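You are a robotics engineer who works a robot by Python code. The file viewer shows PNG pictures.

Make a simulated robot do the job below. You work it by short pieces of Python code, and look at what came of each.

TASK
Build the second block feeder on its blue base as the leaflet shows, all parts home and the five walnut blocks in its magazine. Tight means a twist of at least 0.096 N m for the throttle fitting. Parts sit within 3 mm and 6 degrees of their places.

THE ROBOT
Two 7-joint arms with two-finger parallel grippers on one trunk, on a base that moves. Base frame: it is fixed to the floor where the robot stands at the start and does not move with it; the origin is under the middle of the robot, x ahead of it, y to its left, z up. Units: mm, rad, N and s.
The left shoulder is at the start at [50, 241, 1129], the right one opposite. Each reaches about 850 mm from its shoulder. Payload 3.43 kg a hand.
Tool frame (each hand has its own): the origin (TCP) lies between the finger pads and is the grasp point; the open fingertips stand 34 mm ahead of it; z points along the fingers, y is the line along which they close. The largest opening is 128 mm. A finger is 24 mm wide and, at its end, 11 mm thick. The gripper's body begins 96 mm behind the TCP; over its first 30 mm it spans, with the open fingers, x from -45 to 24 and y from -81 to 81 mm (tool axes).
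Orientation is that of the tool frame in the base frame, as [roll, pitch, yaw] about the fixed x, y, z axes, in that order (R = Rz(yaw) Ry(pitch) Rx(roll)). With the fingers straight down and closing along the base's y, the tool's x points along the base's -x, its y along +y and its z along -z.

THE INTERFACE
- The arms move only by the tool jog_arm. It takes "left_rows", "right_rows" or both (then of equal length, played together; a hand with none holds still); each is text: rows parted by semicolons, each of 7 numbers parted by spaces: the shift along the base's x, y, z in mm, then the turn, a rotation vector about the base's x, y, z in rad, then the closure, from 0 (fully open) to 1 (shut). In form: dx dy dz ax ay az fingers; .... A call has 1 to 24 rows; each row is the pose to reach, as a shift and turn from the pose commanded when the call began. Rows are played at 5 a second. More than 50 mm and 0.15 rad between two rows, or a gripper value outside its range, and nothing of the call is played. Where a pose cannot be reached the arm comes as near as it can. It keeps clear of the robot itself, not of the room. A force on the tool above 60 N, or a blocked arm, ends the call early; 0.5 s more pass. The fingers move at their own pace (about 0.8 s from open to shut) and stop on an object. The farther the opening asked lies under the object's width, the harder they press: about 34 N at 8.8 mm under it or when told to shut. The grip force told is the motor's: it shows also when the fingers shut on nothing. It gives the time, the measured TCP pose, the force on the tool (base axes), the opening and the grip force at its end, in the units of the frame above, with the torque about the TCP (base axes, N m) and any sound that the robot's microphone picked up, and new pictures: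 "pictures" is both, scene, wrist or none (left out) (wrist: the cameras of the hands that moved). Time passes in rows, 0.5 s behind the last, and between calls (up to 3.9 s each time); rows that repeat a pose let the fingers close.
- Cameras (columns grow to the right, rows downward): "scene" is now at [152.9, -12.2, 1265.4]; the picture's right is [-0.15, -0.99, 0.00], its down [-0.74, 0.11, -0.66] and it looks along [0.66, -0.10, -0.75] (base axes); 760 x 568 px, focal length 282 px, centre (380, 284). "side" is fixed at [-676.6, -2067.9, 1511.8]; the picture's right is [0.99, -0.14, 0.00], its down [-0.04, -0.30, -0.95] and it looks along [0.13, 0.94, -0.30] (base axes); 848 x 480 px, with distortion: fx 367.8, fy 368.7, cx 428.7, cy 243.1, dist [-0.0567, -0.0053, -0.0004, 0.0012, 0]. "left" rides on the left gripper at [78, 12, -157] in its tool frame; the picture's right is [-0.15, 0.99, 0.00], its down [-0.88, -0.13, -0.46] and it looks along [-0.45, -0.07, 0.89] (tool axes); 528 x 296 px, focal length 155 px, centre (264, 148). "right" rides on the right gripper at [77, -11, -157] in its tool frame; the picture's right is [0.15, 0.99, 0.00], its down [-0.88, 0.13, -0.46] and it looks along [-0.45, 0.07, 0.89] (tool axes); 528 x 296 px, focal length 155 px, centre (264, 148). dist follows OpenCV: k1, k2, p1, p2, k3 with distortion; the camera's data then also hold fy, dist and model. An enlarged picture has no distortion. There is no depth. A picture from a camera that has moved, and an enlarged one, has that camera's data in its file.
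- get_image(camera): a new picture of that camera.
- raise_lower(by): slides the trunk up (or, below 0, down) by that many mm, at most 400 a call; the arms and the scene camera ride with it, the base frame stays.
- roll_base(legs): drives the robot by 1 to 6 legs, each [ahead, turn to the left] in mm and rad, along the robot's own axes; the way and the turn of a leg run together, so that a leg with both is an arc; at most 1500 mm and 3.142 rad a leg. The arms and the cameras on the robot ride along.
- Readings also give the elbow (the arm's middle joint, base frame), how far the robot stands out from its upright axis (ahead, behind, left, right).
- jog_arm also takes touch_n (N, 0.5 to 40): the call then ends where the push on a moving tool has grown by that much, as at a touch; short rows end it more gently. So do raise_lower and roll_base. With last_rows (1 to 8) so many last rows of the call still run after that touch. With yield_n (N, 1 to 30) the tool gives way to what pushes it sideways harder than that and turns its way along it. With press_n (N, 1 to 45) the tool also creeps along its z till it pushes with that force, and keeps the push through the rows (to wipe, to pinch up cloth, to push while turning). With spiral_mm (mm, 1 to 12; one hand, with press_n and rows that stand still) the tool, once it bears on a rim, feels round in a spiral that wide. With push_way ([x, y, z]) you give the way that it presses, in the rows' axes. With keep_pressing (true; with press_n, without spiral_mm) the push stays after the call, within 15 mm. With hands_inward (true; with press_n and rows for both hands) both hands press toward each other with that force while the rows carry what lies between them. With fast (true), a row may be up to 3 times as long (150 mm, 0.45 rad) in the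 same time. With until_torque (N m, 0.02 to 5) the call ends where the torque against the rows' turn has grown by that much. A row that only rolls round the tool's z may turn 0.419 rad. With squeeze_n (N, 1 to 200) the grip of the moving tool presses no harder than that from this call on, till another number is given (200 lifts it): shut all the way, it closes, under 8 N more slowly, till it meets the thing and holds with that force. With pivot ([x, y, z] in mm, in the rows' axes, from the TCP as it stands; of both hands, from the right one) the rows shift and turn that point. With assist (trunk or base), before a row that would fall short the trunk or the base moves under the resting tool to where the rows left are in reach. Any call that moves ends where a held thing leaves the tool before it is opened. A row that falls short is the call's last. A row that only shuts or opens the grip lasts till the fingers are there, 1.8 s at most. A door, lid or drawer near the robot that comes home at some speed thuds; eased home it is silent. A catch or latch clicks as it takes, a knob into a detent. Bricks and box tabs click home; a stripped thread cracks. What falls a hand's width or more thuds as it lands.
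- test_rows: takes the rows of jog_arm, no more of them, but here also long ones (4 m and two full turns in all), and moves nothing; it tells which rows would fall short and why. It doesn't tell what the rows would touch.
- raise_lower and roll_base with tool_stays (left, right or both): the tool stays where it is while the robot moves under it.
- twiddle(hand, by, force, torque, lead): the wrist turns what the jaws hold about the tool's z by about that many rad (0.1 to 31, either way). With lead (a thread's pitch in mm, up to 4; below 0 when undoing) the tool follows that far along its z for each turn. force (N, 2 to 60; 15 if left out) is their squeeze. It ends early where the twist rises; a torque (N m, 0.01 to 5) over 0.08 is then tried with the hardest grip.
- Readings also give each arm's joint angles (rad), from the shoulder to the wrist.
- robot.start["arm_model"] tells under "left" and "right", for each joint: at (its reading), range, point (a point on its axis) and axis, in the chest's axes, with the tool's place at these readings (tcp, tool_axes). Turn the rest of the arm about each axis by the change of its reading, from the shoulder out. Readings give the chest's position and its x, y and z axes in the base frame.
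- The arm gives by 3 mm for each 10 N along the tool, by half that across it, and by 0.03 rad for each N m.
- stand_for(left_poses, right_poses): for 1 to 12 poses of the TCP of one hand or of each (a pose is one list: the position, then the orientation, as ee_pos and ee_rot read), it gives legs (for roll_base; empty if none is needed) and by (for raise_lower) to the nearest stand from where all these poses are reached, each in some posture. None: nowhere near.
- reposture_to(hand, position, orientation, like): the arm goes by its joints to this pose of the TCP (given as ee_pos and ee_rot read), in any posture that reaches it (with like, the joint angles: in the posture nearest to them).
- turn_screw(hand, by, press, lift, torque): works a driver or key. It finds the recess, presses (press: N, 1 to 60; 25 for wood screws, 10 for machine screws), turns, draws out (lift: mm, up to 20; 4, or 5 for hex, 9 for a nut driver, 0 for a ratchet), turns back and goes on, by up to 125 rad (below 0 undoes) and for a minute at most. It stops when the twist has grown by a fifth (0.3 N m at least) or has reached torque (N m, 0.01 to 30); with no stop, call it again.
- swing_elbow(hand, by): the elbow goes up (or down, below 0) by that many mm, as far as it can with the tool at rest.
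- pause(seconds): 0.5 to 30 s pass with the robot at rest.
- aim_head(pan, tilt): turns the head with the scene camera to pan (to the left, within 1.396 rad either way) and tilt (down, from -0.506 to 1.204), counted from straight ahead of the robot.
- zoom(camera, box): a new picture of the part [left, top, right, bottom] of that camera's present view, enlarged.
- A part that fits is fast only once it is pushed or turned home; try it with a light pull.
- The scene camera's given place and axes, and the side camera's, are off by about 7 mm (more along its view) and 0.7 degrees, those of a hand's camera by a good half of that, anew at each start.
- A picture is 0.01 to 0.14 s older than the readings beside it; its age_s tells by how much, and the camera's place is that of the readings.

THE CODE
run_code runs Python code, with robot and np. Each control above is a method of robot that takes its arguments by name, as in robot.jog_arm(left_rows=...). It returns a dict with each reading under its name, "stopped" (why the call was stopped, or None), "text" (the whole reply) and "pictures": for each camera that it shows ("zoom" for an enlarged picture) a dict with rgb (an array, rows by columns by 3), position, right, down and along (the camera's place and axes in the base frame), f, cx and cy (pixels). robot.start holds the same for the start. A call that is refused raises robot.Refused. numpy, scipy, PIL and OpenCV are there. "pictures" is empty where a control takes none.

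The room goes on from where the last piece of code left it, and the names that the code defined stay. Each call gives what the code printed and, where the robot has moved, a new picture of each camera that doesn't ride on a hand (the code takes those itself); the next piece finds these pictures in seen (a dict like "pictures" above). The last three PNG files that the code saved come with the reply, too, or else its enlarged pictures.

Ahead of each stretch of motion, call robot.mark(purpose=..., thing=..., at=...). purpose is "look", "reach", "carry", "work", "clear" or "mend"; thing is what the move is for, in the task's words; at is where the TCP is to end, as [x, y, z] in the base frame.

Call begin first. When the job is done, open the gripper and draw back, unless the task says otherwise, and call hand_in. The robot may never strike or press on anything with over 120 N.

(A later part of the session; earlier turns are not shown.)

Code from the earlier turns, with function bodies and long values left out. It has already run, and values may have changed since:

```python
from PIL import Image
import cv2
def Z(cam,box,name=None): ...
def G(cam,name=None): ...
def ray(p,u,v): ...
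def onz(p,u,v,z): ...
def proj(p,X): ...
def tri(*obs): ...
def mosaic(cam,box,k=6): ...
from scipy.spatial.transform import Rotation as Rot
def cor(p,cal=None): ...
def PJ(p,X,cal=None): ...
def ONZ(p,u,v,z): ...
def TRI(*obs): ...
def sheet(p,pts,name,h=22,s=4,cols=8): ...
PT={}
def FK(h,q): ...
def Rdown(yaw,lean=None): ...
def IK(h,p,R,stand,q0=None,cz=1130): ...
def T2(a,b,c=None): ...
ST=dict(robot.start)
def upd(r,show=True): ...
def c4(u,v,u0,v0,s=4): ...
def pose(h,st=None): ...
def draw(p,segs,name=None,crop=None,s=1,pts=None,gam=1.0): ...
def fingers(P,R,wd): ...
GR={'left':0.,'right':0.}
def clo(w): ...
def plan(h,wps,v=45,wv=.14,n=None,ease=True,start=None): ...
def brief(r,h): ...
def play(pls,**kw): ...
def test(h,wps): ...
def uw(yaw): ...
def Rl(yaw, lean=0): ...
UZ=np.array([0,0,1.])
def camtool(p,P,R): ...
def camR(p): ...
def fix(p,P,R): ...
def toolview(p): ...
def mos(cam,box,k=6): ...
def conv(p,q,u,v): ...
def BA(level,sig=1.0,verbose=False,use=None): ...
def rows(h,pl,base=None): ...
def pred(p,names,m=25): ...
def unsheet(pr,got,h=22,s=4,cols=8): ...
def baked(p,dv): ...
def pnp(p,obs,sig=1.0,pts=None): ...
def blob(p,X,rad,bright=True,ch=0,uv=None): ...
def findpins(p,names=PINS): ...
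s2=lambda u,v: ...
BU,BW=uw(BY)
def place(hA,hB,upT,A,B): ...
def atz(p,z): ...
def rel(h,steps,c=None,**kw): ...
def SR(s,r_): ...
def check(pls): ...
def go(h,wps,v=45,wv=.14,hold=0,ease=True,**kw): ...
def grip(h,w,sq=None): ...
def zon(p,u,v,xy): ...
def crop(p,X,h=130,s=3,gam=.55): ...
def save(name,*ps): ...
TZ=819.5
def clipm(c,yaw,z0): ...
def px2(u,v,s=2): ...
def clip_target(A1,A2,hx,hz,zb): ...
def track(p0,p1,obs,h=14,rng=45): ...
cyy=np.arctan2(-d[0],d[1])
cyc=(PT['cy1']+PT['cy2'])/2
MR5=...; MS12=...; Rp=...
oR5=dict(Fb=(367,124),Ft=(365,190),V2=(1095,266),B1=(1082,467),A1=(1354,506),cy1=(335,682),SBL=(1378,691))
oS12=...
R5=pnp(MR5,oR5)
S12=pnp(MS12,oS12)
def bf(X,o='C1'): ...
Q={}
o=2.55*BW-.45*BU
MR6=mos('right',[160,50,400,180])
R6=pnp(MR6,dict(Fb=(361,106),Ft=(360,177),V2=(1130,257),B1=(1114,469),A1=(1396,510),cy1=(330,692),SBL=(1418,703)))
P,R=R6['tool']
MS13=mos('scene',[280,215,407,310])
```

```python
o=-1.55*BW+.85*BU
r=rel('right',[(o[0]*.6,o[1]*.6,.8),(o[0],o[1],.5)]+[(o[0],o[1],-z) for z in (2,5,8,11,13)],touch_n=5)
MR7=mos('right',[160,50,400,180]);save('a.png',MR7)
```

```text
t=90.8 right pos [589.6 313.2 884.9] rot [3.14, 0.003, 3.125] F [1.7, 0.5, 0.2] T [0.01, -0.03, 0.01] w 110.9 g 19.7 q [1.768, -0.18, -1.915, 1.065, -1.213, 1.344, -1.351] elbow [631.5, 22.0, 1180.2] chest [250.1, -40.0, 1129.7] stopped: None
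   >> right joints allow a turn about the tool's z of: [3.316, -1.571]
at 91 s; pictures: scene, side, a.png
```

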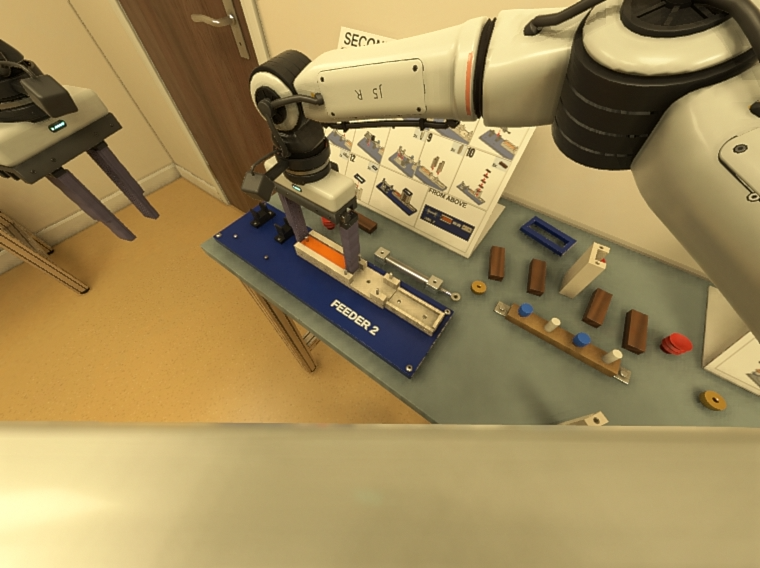

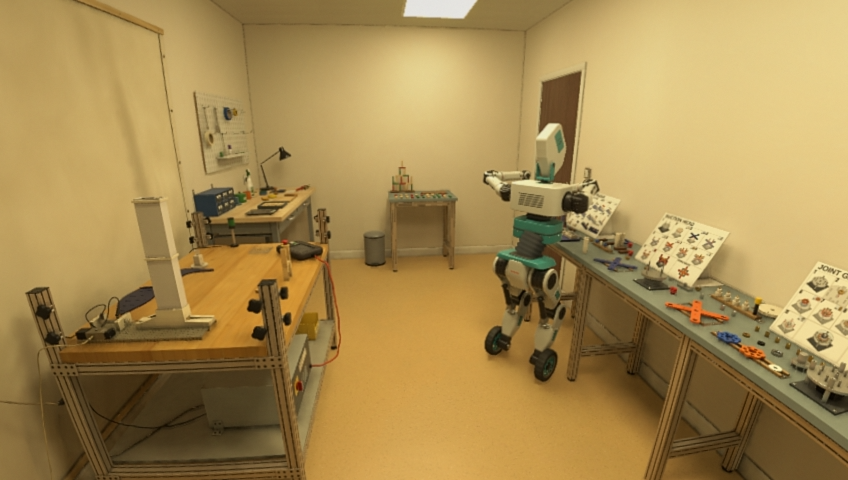

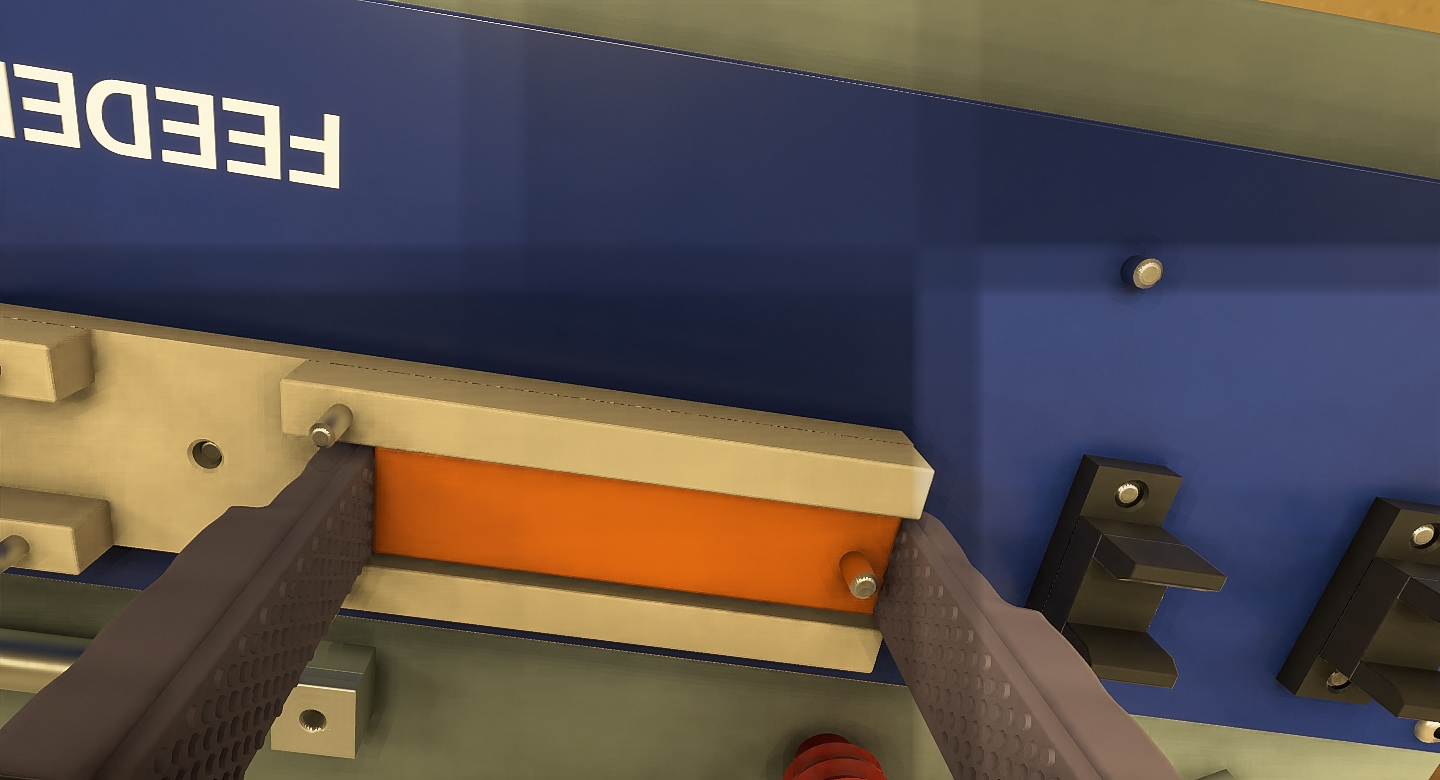

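```python
R7=pnp(MR7,dict(Fb=(340,115),Ft=(339,189),V2=(1148,273),B1=(1129,493),A1=(1424,535),cy1=(313,722)))
P,R=R7['tool'];print('tool',bf(P),Rot.from_matrix(R@Rp.T).as_rotvec()*1000)
P5,Rr5=R5['tool']
for n in ('pin','nl','nr','nlb','nrb'): print(n,bf(P+R@Rr5.T@(Q[n]-P5)))
print(bf(ONZ(R7,922,519,861)),bf(ONZ(R7,283,433,861)))
```

```text
pnp right dv [0.65 0.31 0.37] [-0.11 -1.12  0.47] res {'Fb': [0.9, -0.3], 'Ft': [-0.3, 0.4], 'V2': [1.5, 0.4], 'B1': [-0.6, -0.4], 'A1': [-0.6, -0.4], 'cy1': [-0.8, 0.4]}
tool [-36.44  -0.5  884.7 ] [-0.04 -2.39  0.18]
pin [ 11.56  -1.25 870.51]
nl [ 19.22 -13.68 858.27]
nr [-92.53 -12.74 858.09]
nlb [ 20.4  -13.03 843.97]
nrb [-92.19 -13.27 846.18]
[ 23.01 -14.16 861.  ] [-110.37  -13.81  861.  ]
at 91 s; pictures: none, as the robot has not moved
```

```python
o=.85*BW-.35*BU
r=rel('right',[(o[0],o[1],.2)]*3+[(o[0],o[1],.2,0,0,0,clo(118))])
P,R=pose('right')
robot.mark(purpose='clear',thing='orange pusher (step 4)',at=(P+45*UZ).tolist())
r=rel('right',[(0,0,8),(0,0,24),(0,0,42)])
P,R=pose('right')
Rcy=Rl(cyy+np.pi/2);Pcy=atz(cyc,TZ+36.5)
pr=plan('right',[([620,230,965],Rl(0),clo(100)),([720,-20,1005],),([778,-222,1010],Rl(.05),clo(70))])
pl=plan('left',[([560,400,965],Rl(1.7),clo(30)),([655,200,935],Rcy,clo(26)),(Pcy+32*UZ,Rcy,clo(26))])
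Pl,Rl_=pose('left');pl=[(Pl,Rl_,GR['left'])]*3+pl
print(len(pr),len(pl),min(np.linalg.norm(a[0]-b[0]) for a,b in zip(pl,pr+[pr[-1]]*9)))
check({'left':pl,'right':pr})
robot.mark(purpose='reach',thing='cylinder (step 5)',at=Pcy.tolist())
r=play({'left':pl,'right':pr})
ML15=mos('left',[190,30,340,200]);P,R=pose('left')
draw(ML15,fingers(P,R,ST['left_width']),'a.png',pts=[PT[k] for k in ('cy1','cy2','eye','T1','T2','SBR')],gam=.8);
```

```text
t=92.0 right pos [590.4 311.5 885.1] rot [3.14, 0.003, 3.125] F [0.0, -0.2, -0.7] T [0.02, -0.02, 0.01] w 117.9 g 0.1 q [1.768, -0.176, -1.915, 1.068, -1.213, 1.344, -1.351] elbow [630.9, 18.8, 1183.1] chest [250.1, -39.9, 1129.7] stopped: None
   >> right joints allow a turn about the tool's z of: [3.316, -1.571]
t=93.1 right pos [592.4 311.5 927.3] rot [-3.141, 0.003, 3.125] F [0.7, 0.5, 0.7] T [0.03, 0.03, -0.02] w 117.9 g 0.1 q [1.833, -0.168, -1.864, 1.059, -1.178, 1.415, -1.361] elbow [631.3, 15.4, 1202.2] chest [250.1, -39.9, 1129.7] stopped: None
   >> right joints allow a turn about the tool's z of: [3.142, -1.571]
15 16 315.4118439107515
t=97.4 left pos [660.4 177.3 887.2] rot [-3.141, 0.001, -1.584] F [0.3, 0.5, 0.8] T [-0.01, -0.01, 0.0] w 27.3 g 0.1 q [1.735, 0.003, -1.813, 1.323, -1.347, 1.381, -0.913] elbow [415.8, 347.7, 1176.2] chest [250.1, -40.0, 1129.7] stopped: None
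   >> left joints allow a turn about the tool's z of: [2.094, -4.189] | right joints allow a turn about the tool's z of: [5.061, -0.873]
   err [-0.14 -2.32 -0.8 ] [ 0.99 -0.61  2.7 ] rows 16
t=97.4 right pos [ 775.7 -222.5 1010.3] rot [-3.138, -0.003, -3.094] F [-0.4, 0.2, 0.5] T [0.02, -0.02, 0.03] w 69.9 g 0.1 q [2.225, 1.573, -1.824, 1.988, -1.403, 1.943, -2.136] elbow [620.2, -455.7, 1136.0] chest [250.1, -40.0, 1129.7] stopped: None
   >> left joints allow a turn about the tool's z of: [2.094, -4.189] | right joints allow a turn about the tool's z of: [5.061, -0.873]
   err [-2.3 -0.5  0.3] [-3.73  2.82 -2.4 ] rows 16
at 97 s; pictures: scene, side, a.png
```

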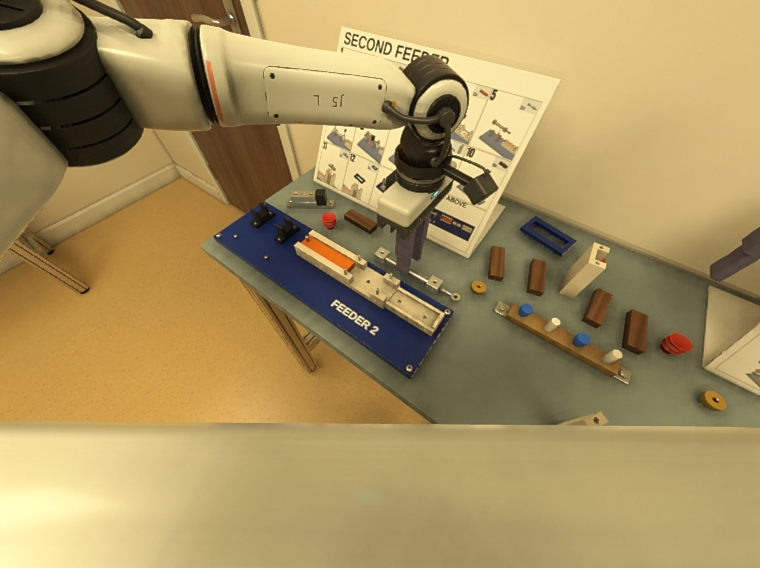

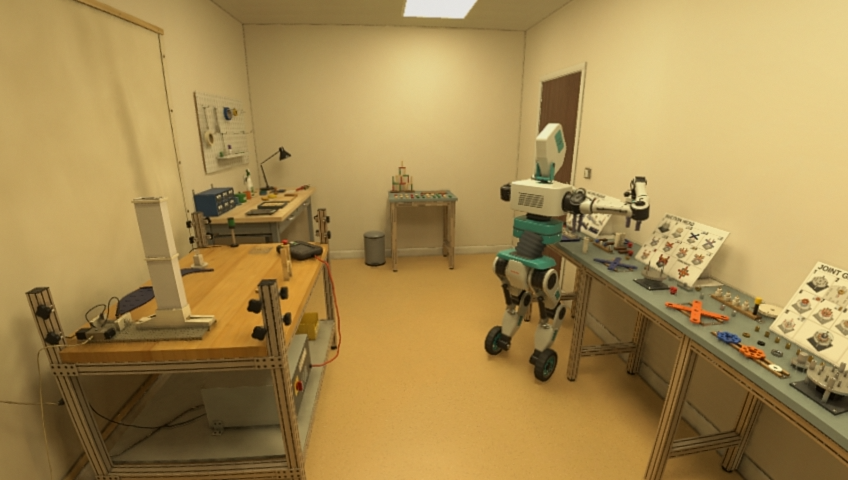

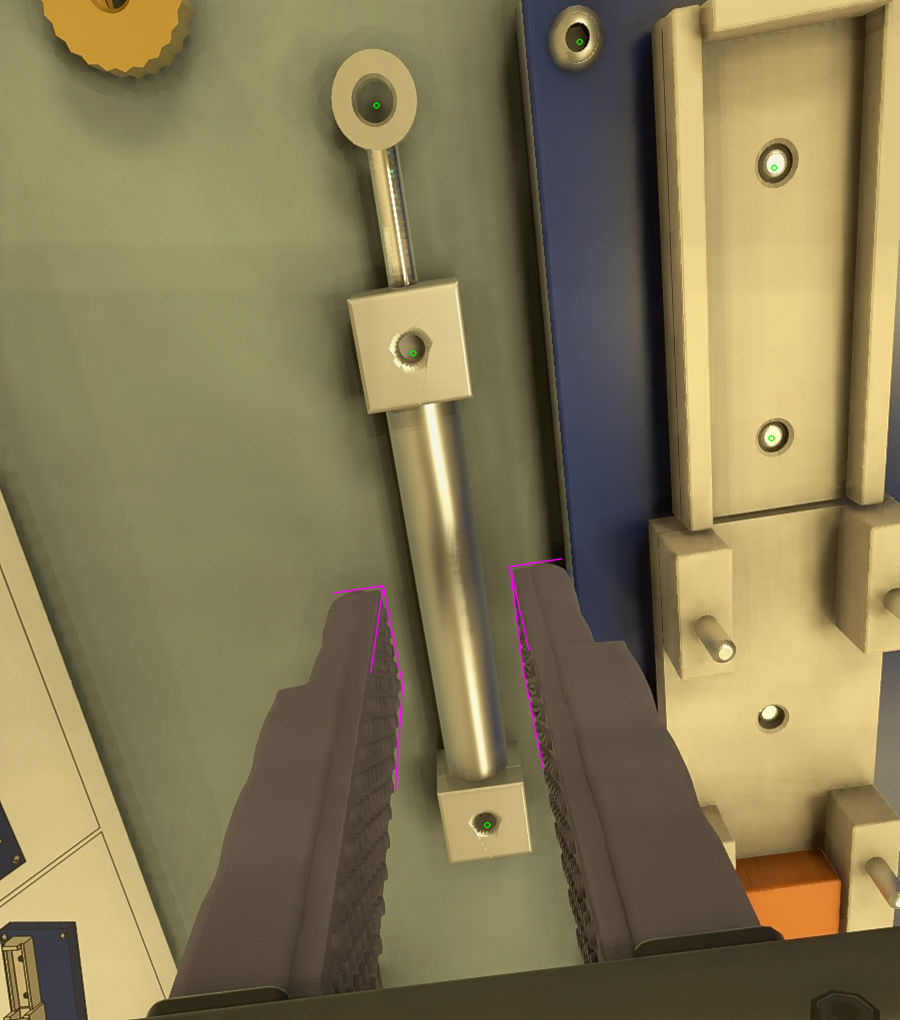

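```python
L15=pnp(ML15,dict(cy1=(485,825),cy2=(411,350),eye=(374,99),T1=(772,437),T2=(776,163),SBR=(577,36)))
u,w=uw(cyy)
for uv in ((348,299),(457,278),(472,397),(368,414),(438,793),(523,782),(532,853),(450,863),(386,412),(458,402)):
    X=ONZ(L15,*uv,841.9 if uv[0] not in (386,458) else 831);print(uv,((X-cyc)@u).round(2),((X-cyc)@w).round(2))
for uv in ((352,100),(396,97),(358,100),(391,97)):
    X=ONZ(L15,*uv,833.6);print('eye',((X-cyc)@u).round(2),((X-cyc)@w).round(2))
P,R=L15['tool'];o=Pcy-P;print(o)
r=rel('left',[tuple(o*t) for t in (.2,.55,.85,1)])
r=grip('left',4,200)
ML16=mos('left',[215,10,325,200]);save('a.png',ML16)
```

```text
pnp left dv [ 0.36 -0.08  1.45] [-0.36  0.23 -0.73] res {'cy1': [0.4, 0.3], 'cy2': [-0.2, 0.1], 'eye': [-0.2, 0.9], 'T1': [-0.2, -0.9], 'T2': [-1.1, 0.0], 'SBR': [1.7, -0.4]}
(348, 299) -69.2 10.61
(457, 278) -69.71 -11.02
(472, 397) -47.3 -10.9
(368, 414) -47.19 10.79
(438, 793) 46.47 10.55
(523, 782) 46.54 -11.02
(532, 853) 68.62 -10.94
(450, 863) 68.47 10.73
(386, 412) -45.27 7.87
(458, 402) -44.98 -7.92
eye -102.2 3.97
eye -101.44 -4.25
eye -102.03 2.86
eye -101.58 -3.33
[  0.32   1.26 -29.75]
t=98.6 left pos [660.3 179.9 857.3] rot [3.14, 0.001, -1.584] F [0.1, 0.0, -0.3] T [0.0, 0.0, 0.01] w 27.3 g 0.1 q [1.689, -0.005, -1.861, 1.314, -1.377, 1.325, -0.915] elbow [417.5, 347.6, 1163.7] chest [250.9, -39.8, 1132.0] stopped: None
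   >> left joints allow a turn about the tool's z of: [2.094, -4.189]
t=99.4 left pos [659.8 178.8 859. ] rot [3.14, 0.001, -1.584] F [-0.1, 0.2, 0.0] T [-0.02, 0.03, -0.01] w 14.9 g 33.7 q [1.691, -0.005, -1.859, 1.314, -1.375, 1.326, -0.915] elbow [417.6, 343.6, 1161.5] chest [250.9, -39.7, 1132.0] stopped: None
   >> left joints allow a turn about the tool's z of: [2.094, -4.189]
at 99 s; pictures: scene, side, a.png
```

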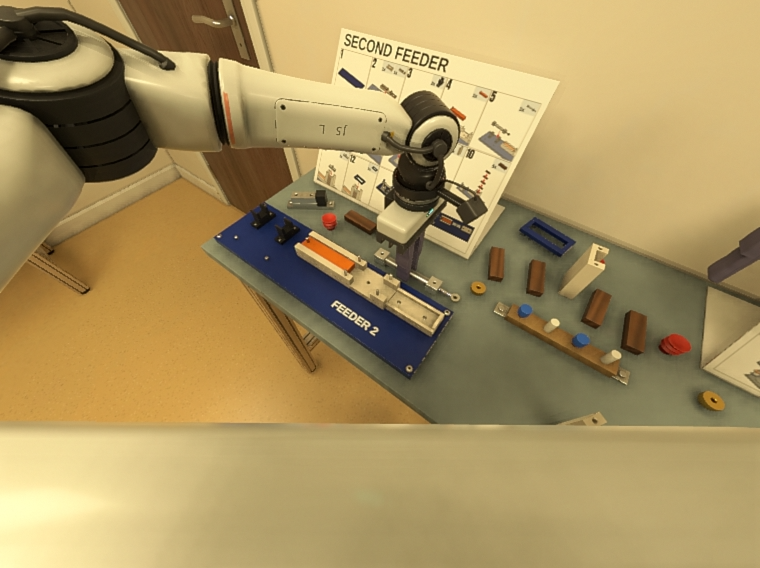

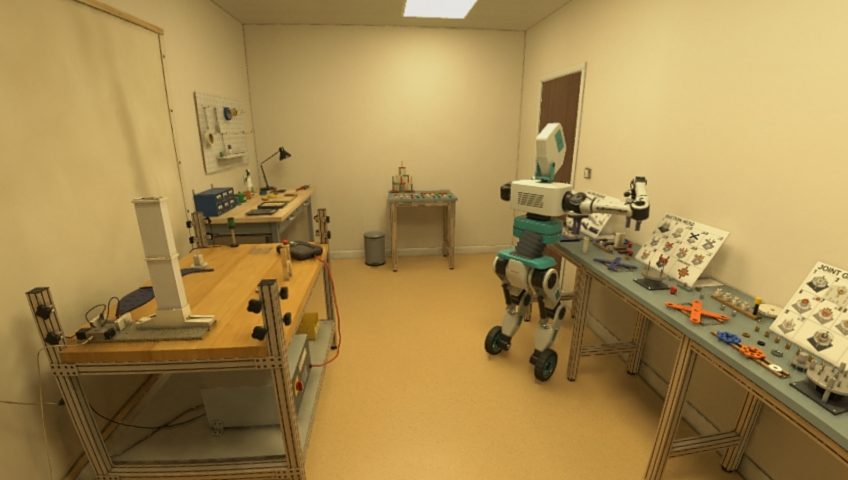

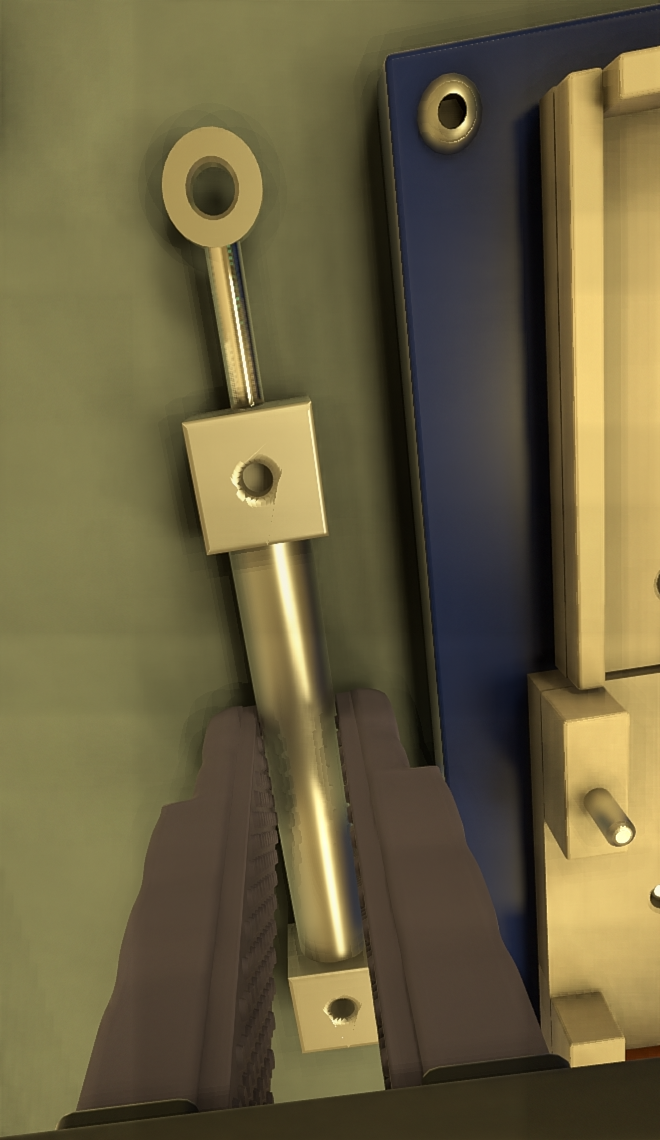

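```python
L16=pnp(ML16,dict(cy1=(342,1011),cy2=(255,480),eye=(212,187),SBR=(453,111)))
P,R=L16['tool'];hY={k:R.T@(PT[k]-P) for k in ('cy1','cy2','eye')};print(hY,P);upY=R.T@UZ
CC=(PT['A1']+PT['A2']+PT['B1']+PT['B2'])/4;print(bf(CC))
Pp,Rp=place(hY['cy1'],hY['cy2'],upY,atz(CC+58*BU,897.5),atz(CC-58*BU,897.5));print(Pp)
P,R=pose('left')
robot.mark(purpose='carry',thing='cylinder (step 5)',at=(Pp-25*UZ).tolist())
r=go('left',[(P+[0,5,55],R),([610,420,938],Rp),(Pp+[1,-4,13],Rp),(Pp,Rp)],v=40)
ML17=mos('left',[190,0,380,200]);MS14=mos('scene',[205,180,332,275])
Image.fromarray((255*(ML17['rgb']/255.)**.7).astype(np.uint8)).save('a.png');Image.fromarray(cv2.resize((255*(MS14['rgb']/255.)**.65).astype(np.uint8),None,fx=2,fy=2,interpolation=cv2.INTER_CUBIC)).save('b.png')
```

```text
pnp left dv [0.08 0.2  1.41] [ 0.37 -0.12  0.37] res {'cy1': [-1.1, -0.7], 'cy2': [0.8, 0.5], 'eye': [-0.4, 1.1], 'SBR': [0.3, -1.0]}
{'cy1': array([-57.92,  -0.37,  15.71]), 'cy2': array([58.26, -0.12, 15.75]), 'eye': array([101.77,   0.02,  24.02])} [660.32 179.81 857.61]
[112.77  -0.2  841.63]
[593.07 462.61 913.23]
t=102.2 left pos [593.7 464.  911.4] rot [3.14, 0.003, -1.584] F [-0.1, 0.2, -1.1] T [0.0, -0.02, 0.03] w 14.8 g 34.1 q [1.761, 0.546, -1.838, 1.241, -1.363, 1.468, -1.531] elbow [293.9, 461.3, 1173.2] chest [251.5, -40.5, 1127.1] stopped: None
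   >> left joints allow a turn about the tool's z of: [1.396, -4.712]
   err [ 0.63  1.39 -1.83] [ 3.32 -0.    1.98] rows 11
at 102 s; pictures: scene, side, a.png, b.png
```

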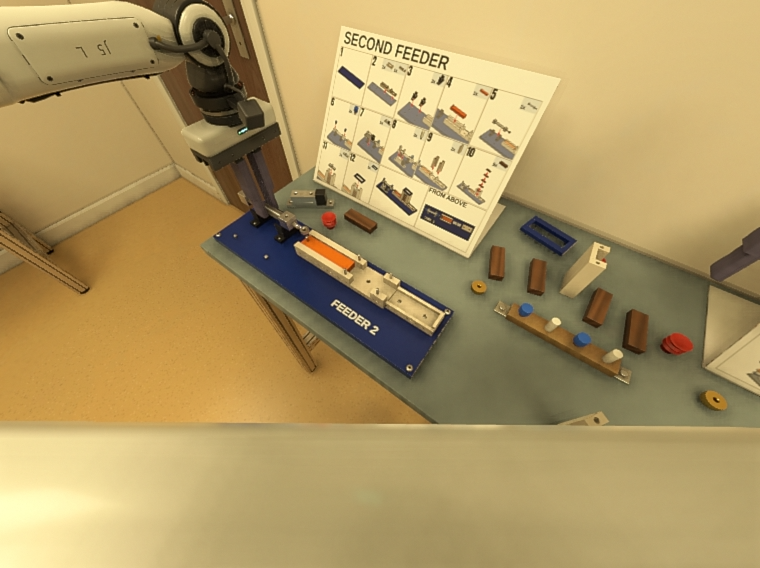

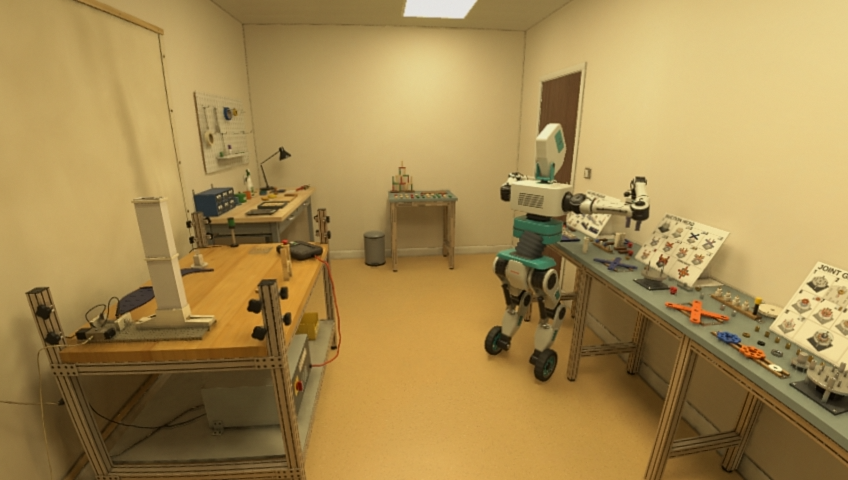

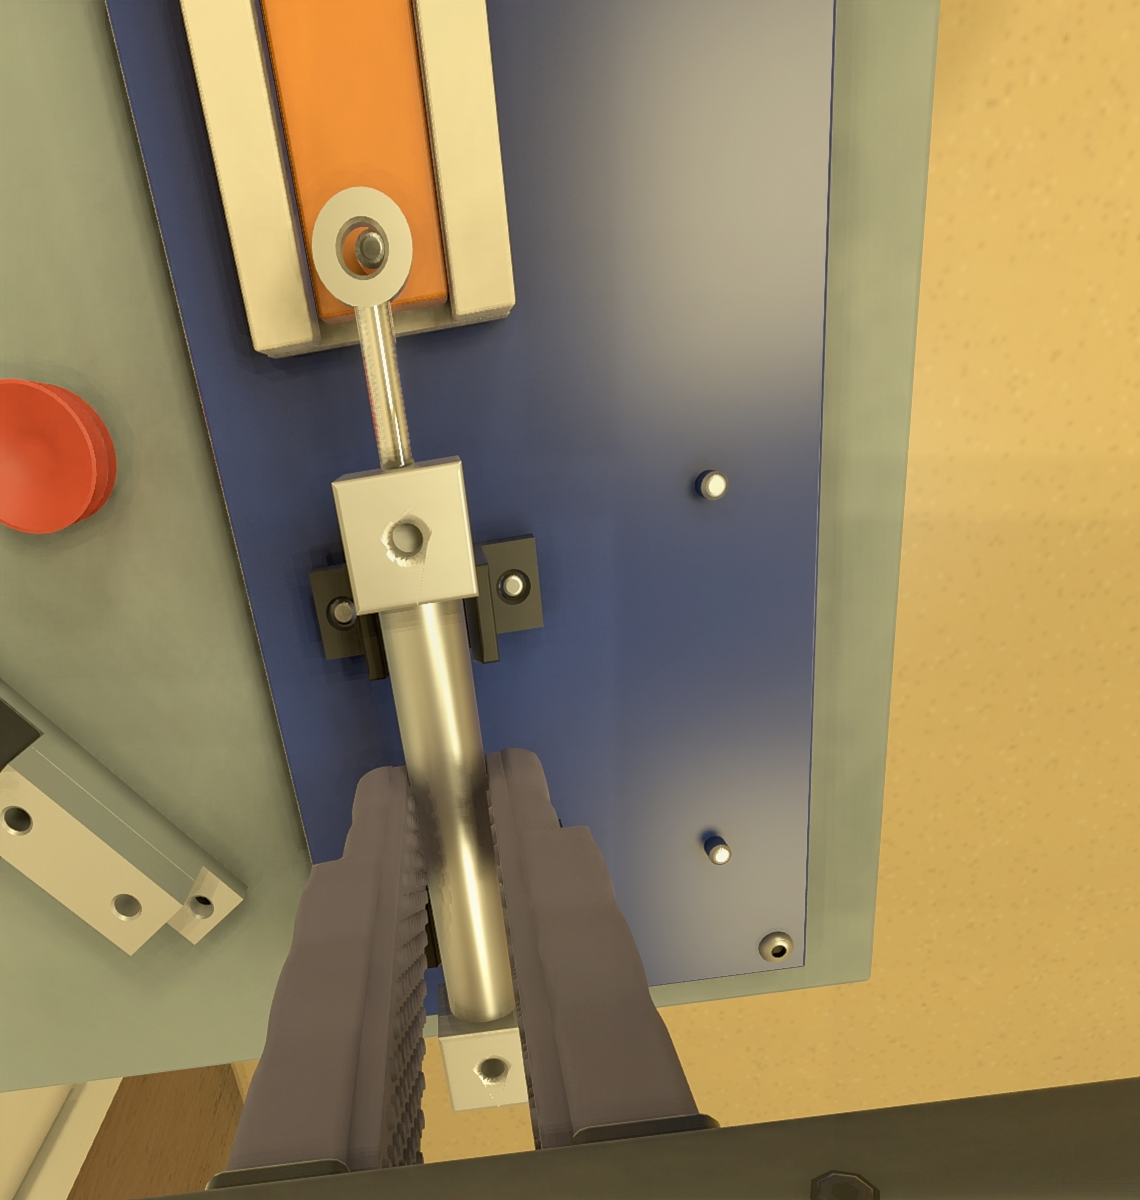

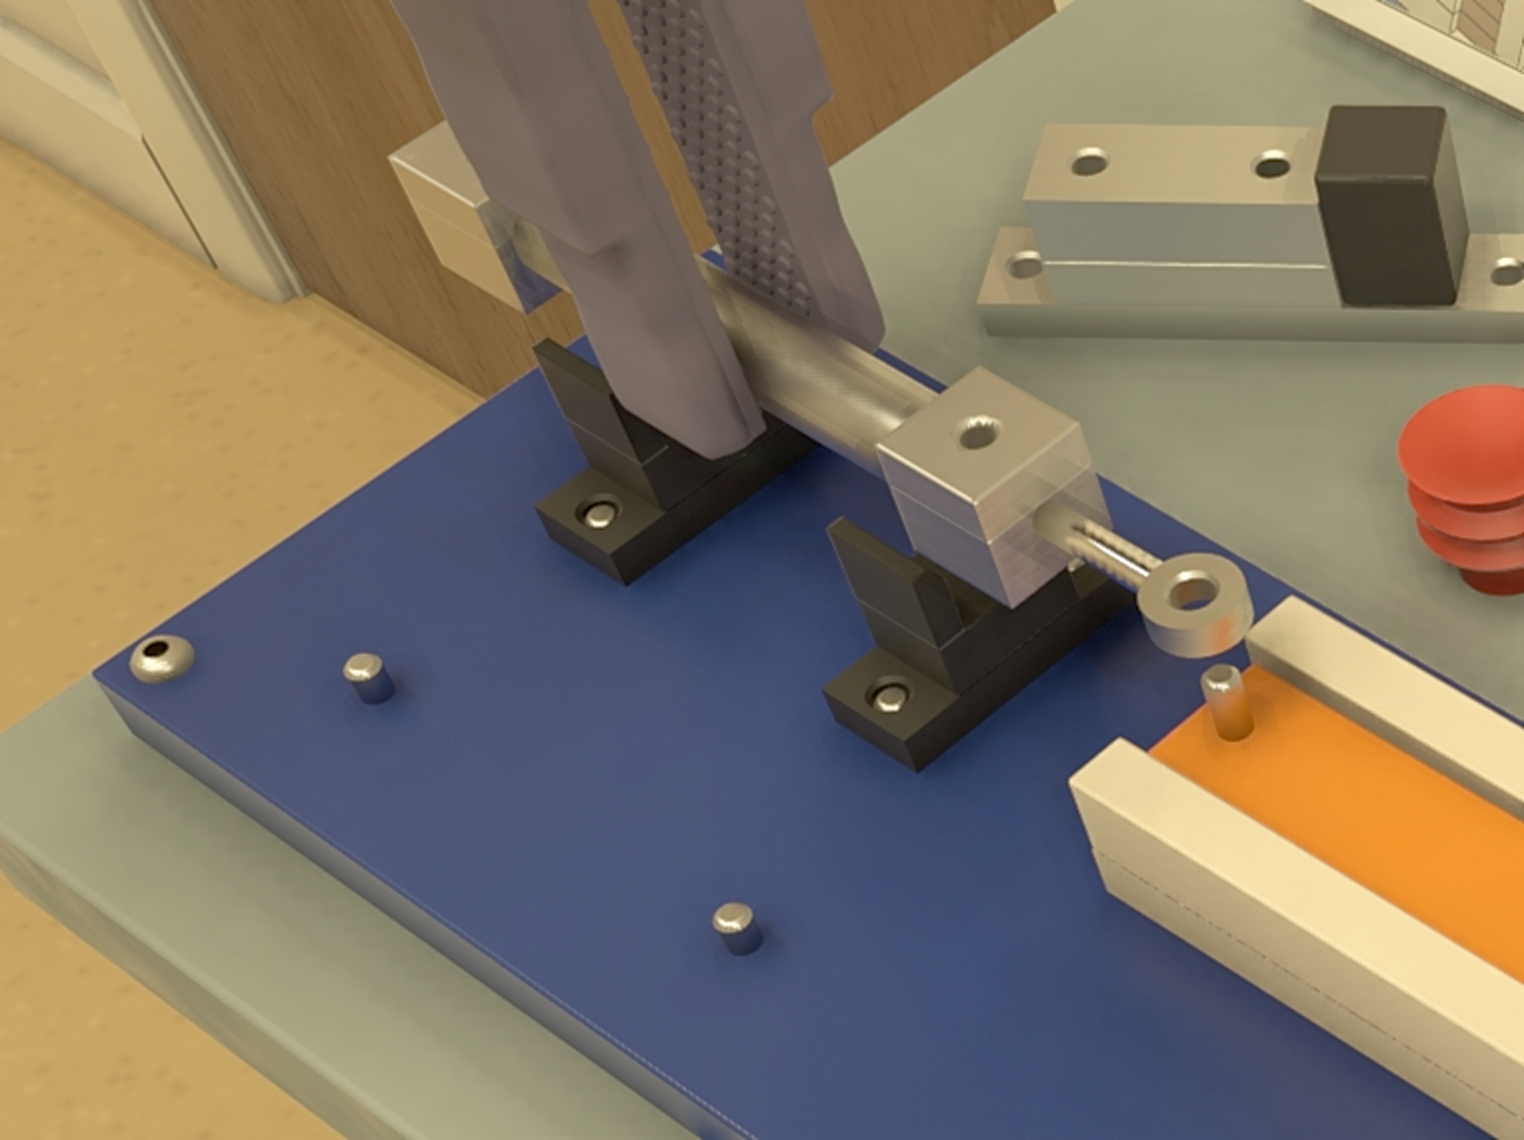

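```python
oL17=dict(B1=(513,585),B2=(343,612),V2=(713,485),V1=(720,854),SFL=(779,951),vp1=(126,907),vp2=(17,820),vh1=(201,907))
oS14={k:px2(*v) for k,v in dict(V1=(363,668),V2=(733,918),SFL=(155,649),A1=(600,515),B1=(890,698),vp1=(1089,161),vp2=(1271,164),vh1=(1024,264)).items()}
L17=pnp(ML17,oL17);S14=pnp(MS14,oS14)
for n,(q,s) in dict(cy2=((406,540),(979,431)),eye=((362,247),(1193,590)),pin=((371,246),(1221,679)),h1=((477,596),(878,446)),h2=((461,456),(973,499)),h3=((332,482),(1079,421)),h4=((357,615),(980,367)),
   clipB_far=((498,660),(827,527)),clipB_near=((491,562),(915,572)),footB1=((532,535),(901,738)),footB2=((543,627),(822,690))).items():
    X,e=TRI((L17,*q),(S14,*px2(*s)));print(n,bf(X),e)
P,R=L17['tool']
for k in hY: print(k,bf(P+R@hY[k]))
print(Rot.from_matrix(R@Rp.T).as_rotvec()*1000)
for n,s,c in (('cyl far head',(389,158),(181.6,-11)),('cyl far head inner',(480,204),(159.6,-11)),('clipA far',(533,349),(159.2,-13.8))):
    print(n,bf(zon(S14,*px2(*s),PT['C1']+c[0]*BU+c[1]*BW)))
```

```text
pnp left dv [ 0.57  0.57 -0.48] [-0.06 -0.64  1.34] res {'B1': [-0.3, 0.3], 'B2': [1.4, -0.1], 'V2': [0.8, -0.1], 'V1': [-0.1, 0.4], 'SFL': [-0.8, -0.3], 'vp1': [-0.0, -0.4], 'vp2': [-1.0, 0.2], 'vh1': [0.1, 0.1]}
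pnp scene dv [ 0.35  0.12 -0.1 ] [-0.3   0.23  0.48] res {'V1': [-0.7, -1.1], 'V2': [-0.4, -0.8], 'SFL': [-0.2, -0.2], 'A1': [0.9, 1.6], 'B1': [0.9, 1.6], 'vp1': [-0.3, -0.1], 'vp2': [0.5, -0.3], 'vh1': [-0.4, 0.0]}
cy2 [ 56.23   0.36 895.99] [0.2, 0.2]
eye [ 12.64   0.2  887.79] [0.1, 0.1]
pin [ 10.56  -0.81 870.86] [0.1, 0.1]
h1 [ 67.56 -10.49 894.84] [0.3, 0.3]
h2 [ 44.63 -11.07 897.11] [0.0, 0.0]
h3 [ 45.3   11.04 896.09] [0.1, 0.1]
h4 [ 67.62  11.16 895.24] [0.0, 0.0]
clipB_far [ 85.84 -13.88 870.43] [0.1, 0.1]
clipB_near [ 65.29 -14.2  872.43] [0.7, 0.7]
footB1 [ 65.77 -26.03 844.47] [0.4, 0.4]
footB2 [ 86.45 -26.05 842.83] [0.2, 0.2]
cy1 [172.53   0.27 896.49]
cy2 [ 56.36   0.25 896.32]
eye [ 12.86   0.18 887.99]
[ 1.49 -0.17 -0.18]
cyl far head [181.95 -11.86 896.73]
cyl far head inner [159.57 -10.94 897.41]
clipA far [159.19 -13.78 869.61]
at 102 s; pictures: none, as the robot has not moved
```

```python
o=-1.7*BU-.45*BW
r=rel('left',[(o[0],o[1],-1,-.0015,0,0),(o[0],o[1],-2,-.0015,0,0)])
ML18=mos('left',[190,0,380,200])
oL18=track(ML17,ML18,oL17,h=18,rng=14);L18=pnp(ML18,oL18)
P,R=L18['tool']
for k in hY: print(k,bf(P+R@hY[k]))
print(Rot.from_matrix(R@Rp.T).as_rotvec()*1000)
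```

```text
t=102.8 left pos [593.9 463.4 908.3] rot [3.14, 0.001, -1.584] F [0.4, 0.9, -1.6] T [-0.03, 0.01, 0.0] w 14.8 g 34.6 q [1.758, 0.548, -1.838, 1.246, -1.367, 1.464, -1.525] elbow [296.8, 459.1, 1177.1] chest [251.5, -40.4, 1127.1] stopped: None
   >> left joints allow a turn about the tool's z of: [1.396, -4.712]
pnp left dv [ 0.82  0.32 -1.28] [ 0.16 -0.43  1.5 ] res {'B1': [-0.1, 0.1], 'B2': [1.0, 0.5], 'V2': [0.9, -0.2], 'V1': [-0.0, 0.4], 'SFL': [-0.6, -0.2], 'vp1': [0.0, -0.5], 'vp2': [-1.2, 0.0], 'vh1': [0.0, -0.1]}
cy1 [171.24   0.22 893.91]
cy2 [ 55.06   0.27 893.91]
eye [ 11.55   0.23 885.65]
[0.03 0.43 0.48]
at 103 s; pictures: scene, side, 595_zoom.png, 596_zoom.png, 597_zoom.png
```

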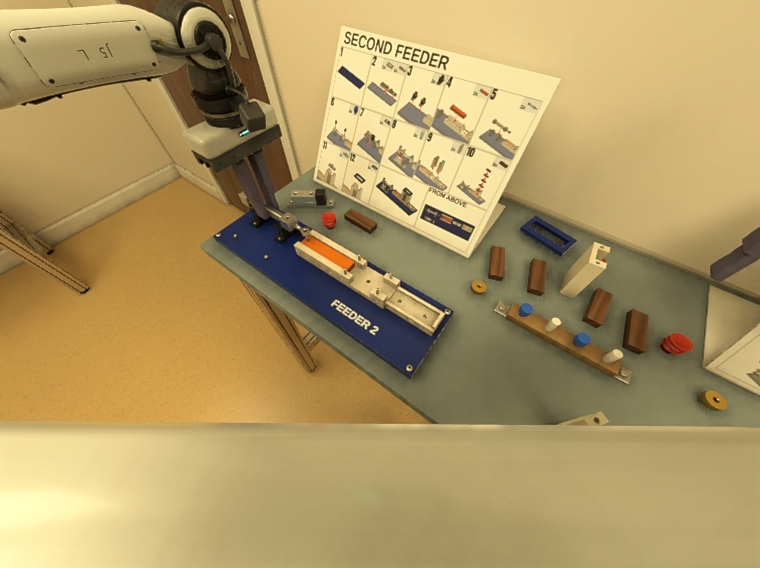

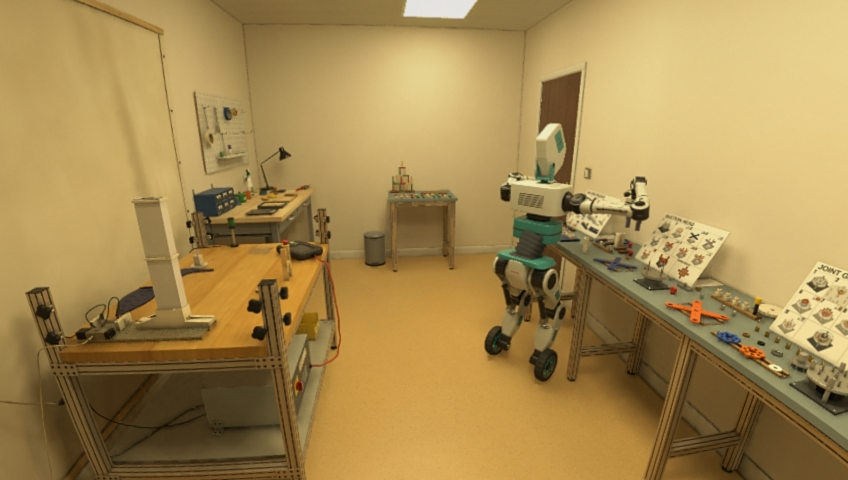

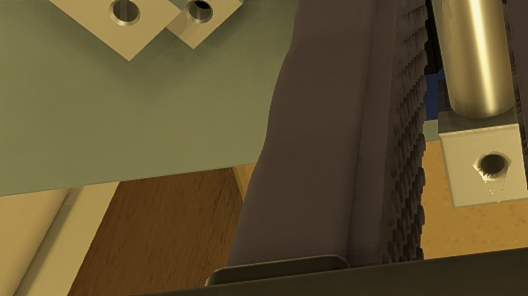

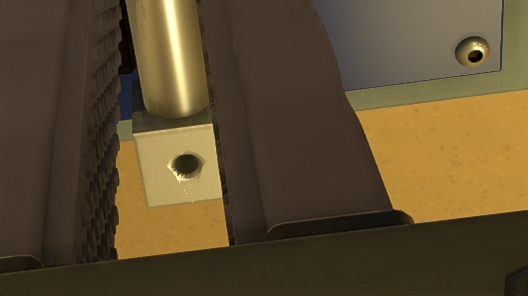

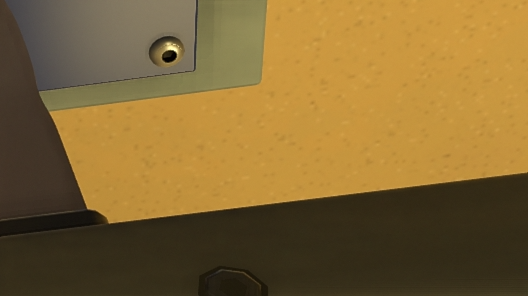

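```python
o=-.5*BU-.45*BW
r=rel('left',[(o[0],o[1],-z) for z in (.7,2.5,5,8,12,16,20,23)],touch_n=7)
ML19=mos('left',[190,0,380,200])
oL19=track(ML18,ML19,{k:oL18[k] for k in ('V2','V1','SFL','vp1','vh1','B1')},h=14,rng=18);L19=pnp(ML19,oL19)
P,R=L19['tool']
for k in hY: print(k,bf(P+R@hY[k]))
MS15=mos('scene',[205,180,332,275]);Image.fromarray(cv2.resize((255*(MS15['rgb']/255.)**.65).astype(np.uint8),None,fx=2,fy=2,interpolation=cv2.INTER_CUBIC)).save('b.png')
```

```text
t=105.2 left pos [592.9 461.4 890.4] rot [3.142, -0.001, -1.587] F [-0.1, -0.3, 1.1] T [0.0, 0.0, -0.05] w 14.8 g 34.1 q [1.742, 0.545, -1.873, 1.25, -1.363, 1.419, -1.525] elbow [296.4, 459.9, 1168.3] chest [251.6, -40.2, 1127.0] stopped: stopped in row 8 (left hand): the force on the tool changed by as much as was asked; the commanded pose now lies on the row's line, as far along as the tool got
   >> left joints allow a turn about the tool's z of: [1.396, -4.712] | heard: snap | stopped in row 8 (left hand): the force on the tool changed by as much as was asked; the commanded pose now lies on the row's line, as far along as the tool got
pnp left dv [-0.13  1.    0.2 ] [-0.36 -0.02  0.3 ] res {'V2': [0.6, -0.3], 'V1': [0.0, 0.3], 'SFL': [-0.4, 0.2], 'vp1': [0.8, -0.2], 'vh1': [-0.4, 0.2], 'B1': [-0.8, 0.1]}
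cy1 [170.67   0.21 874.77]
cy2 [ 54.5    0.12 874.87]
eye [ 10.98   0.04 866.65]
at 105 s; pictures: scene, side, b.png
```

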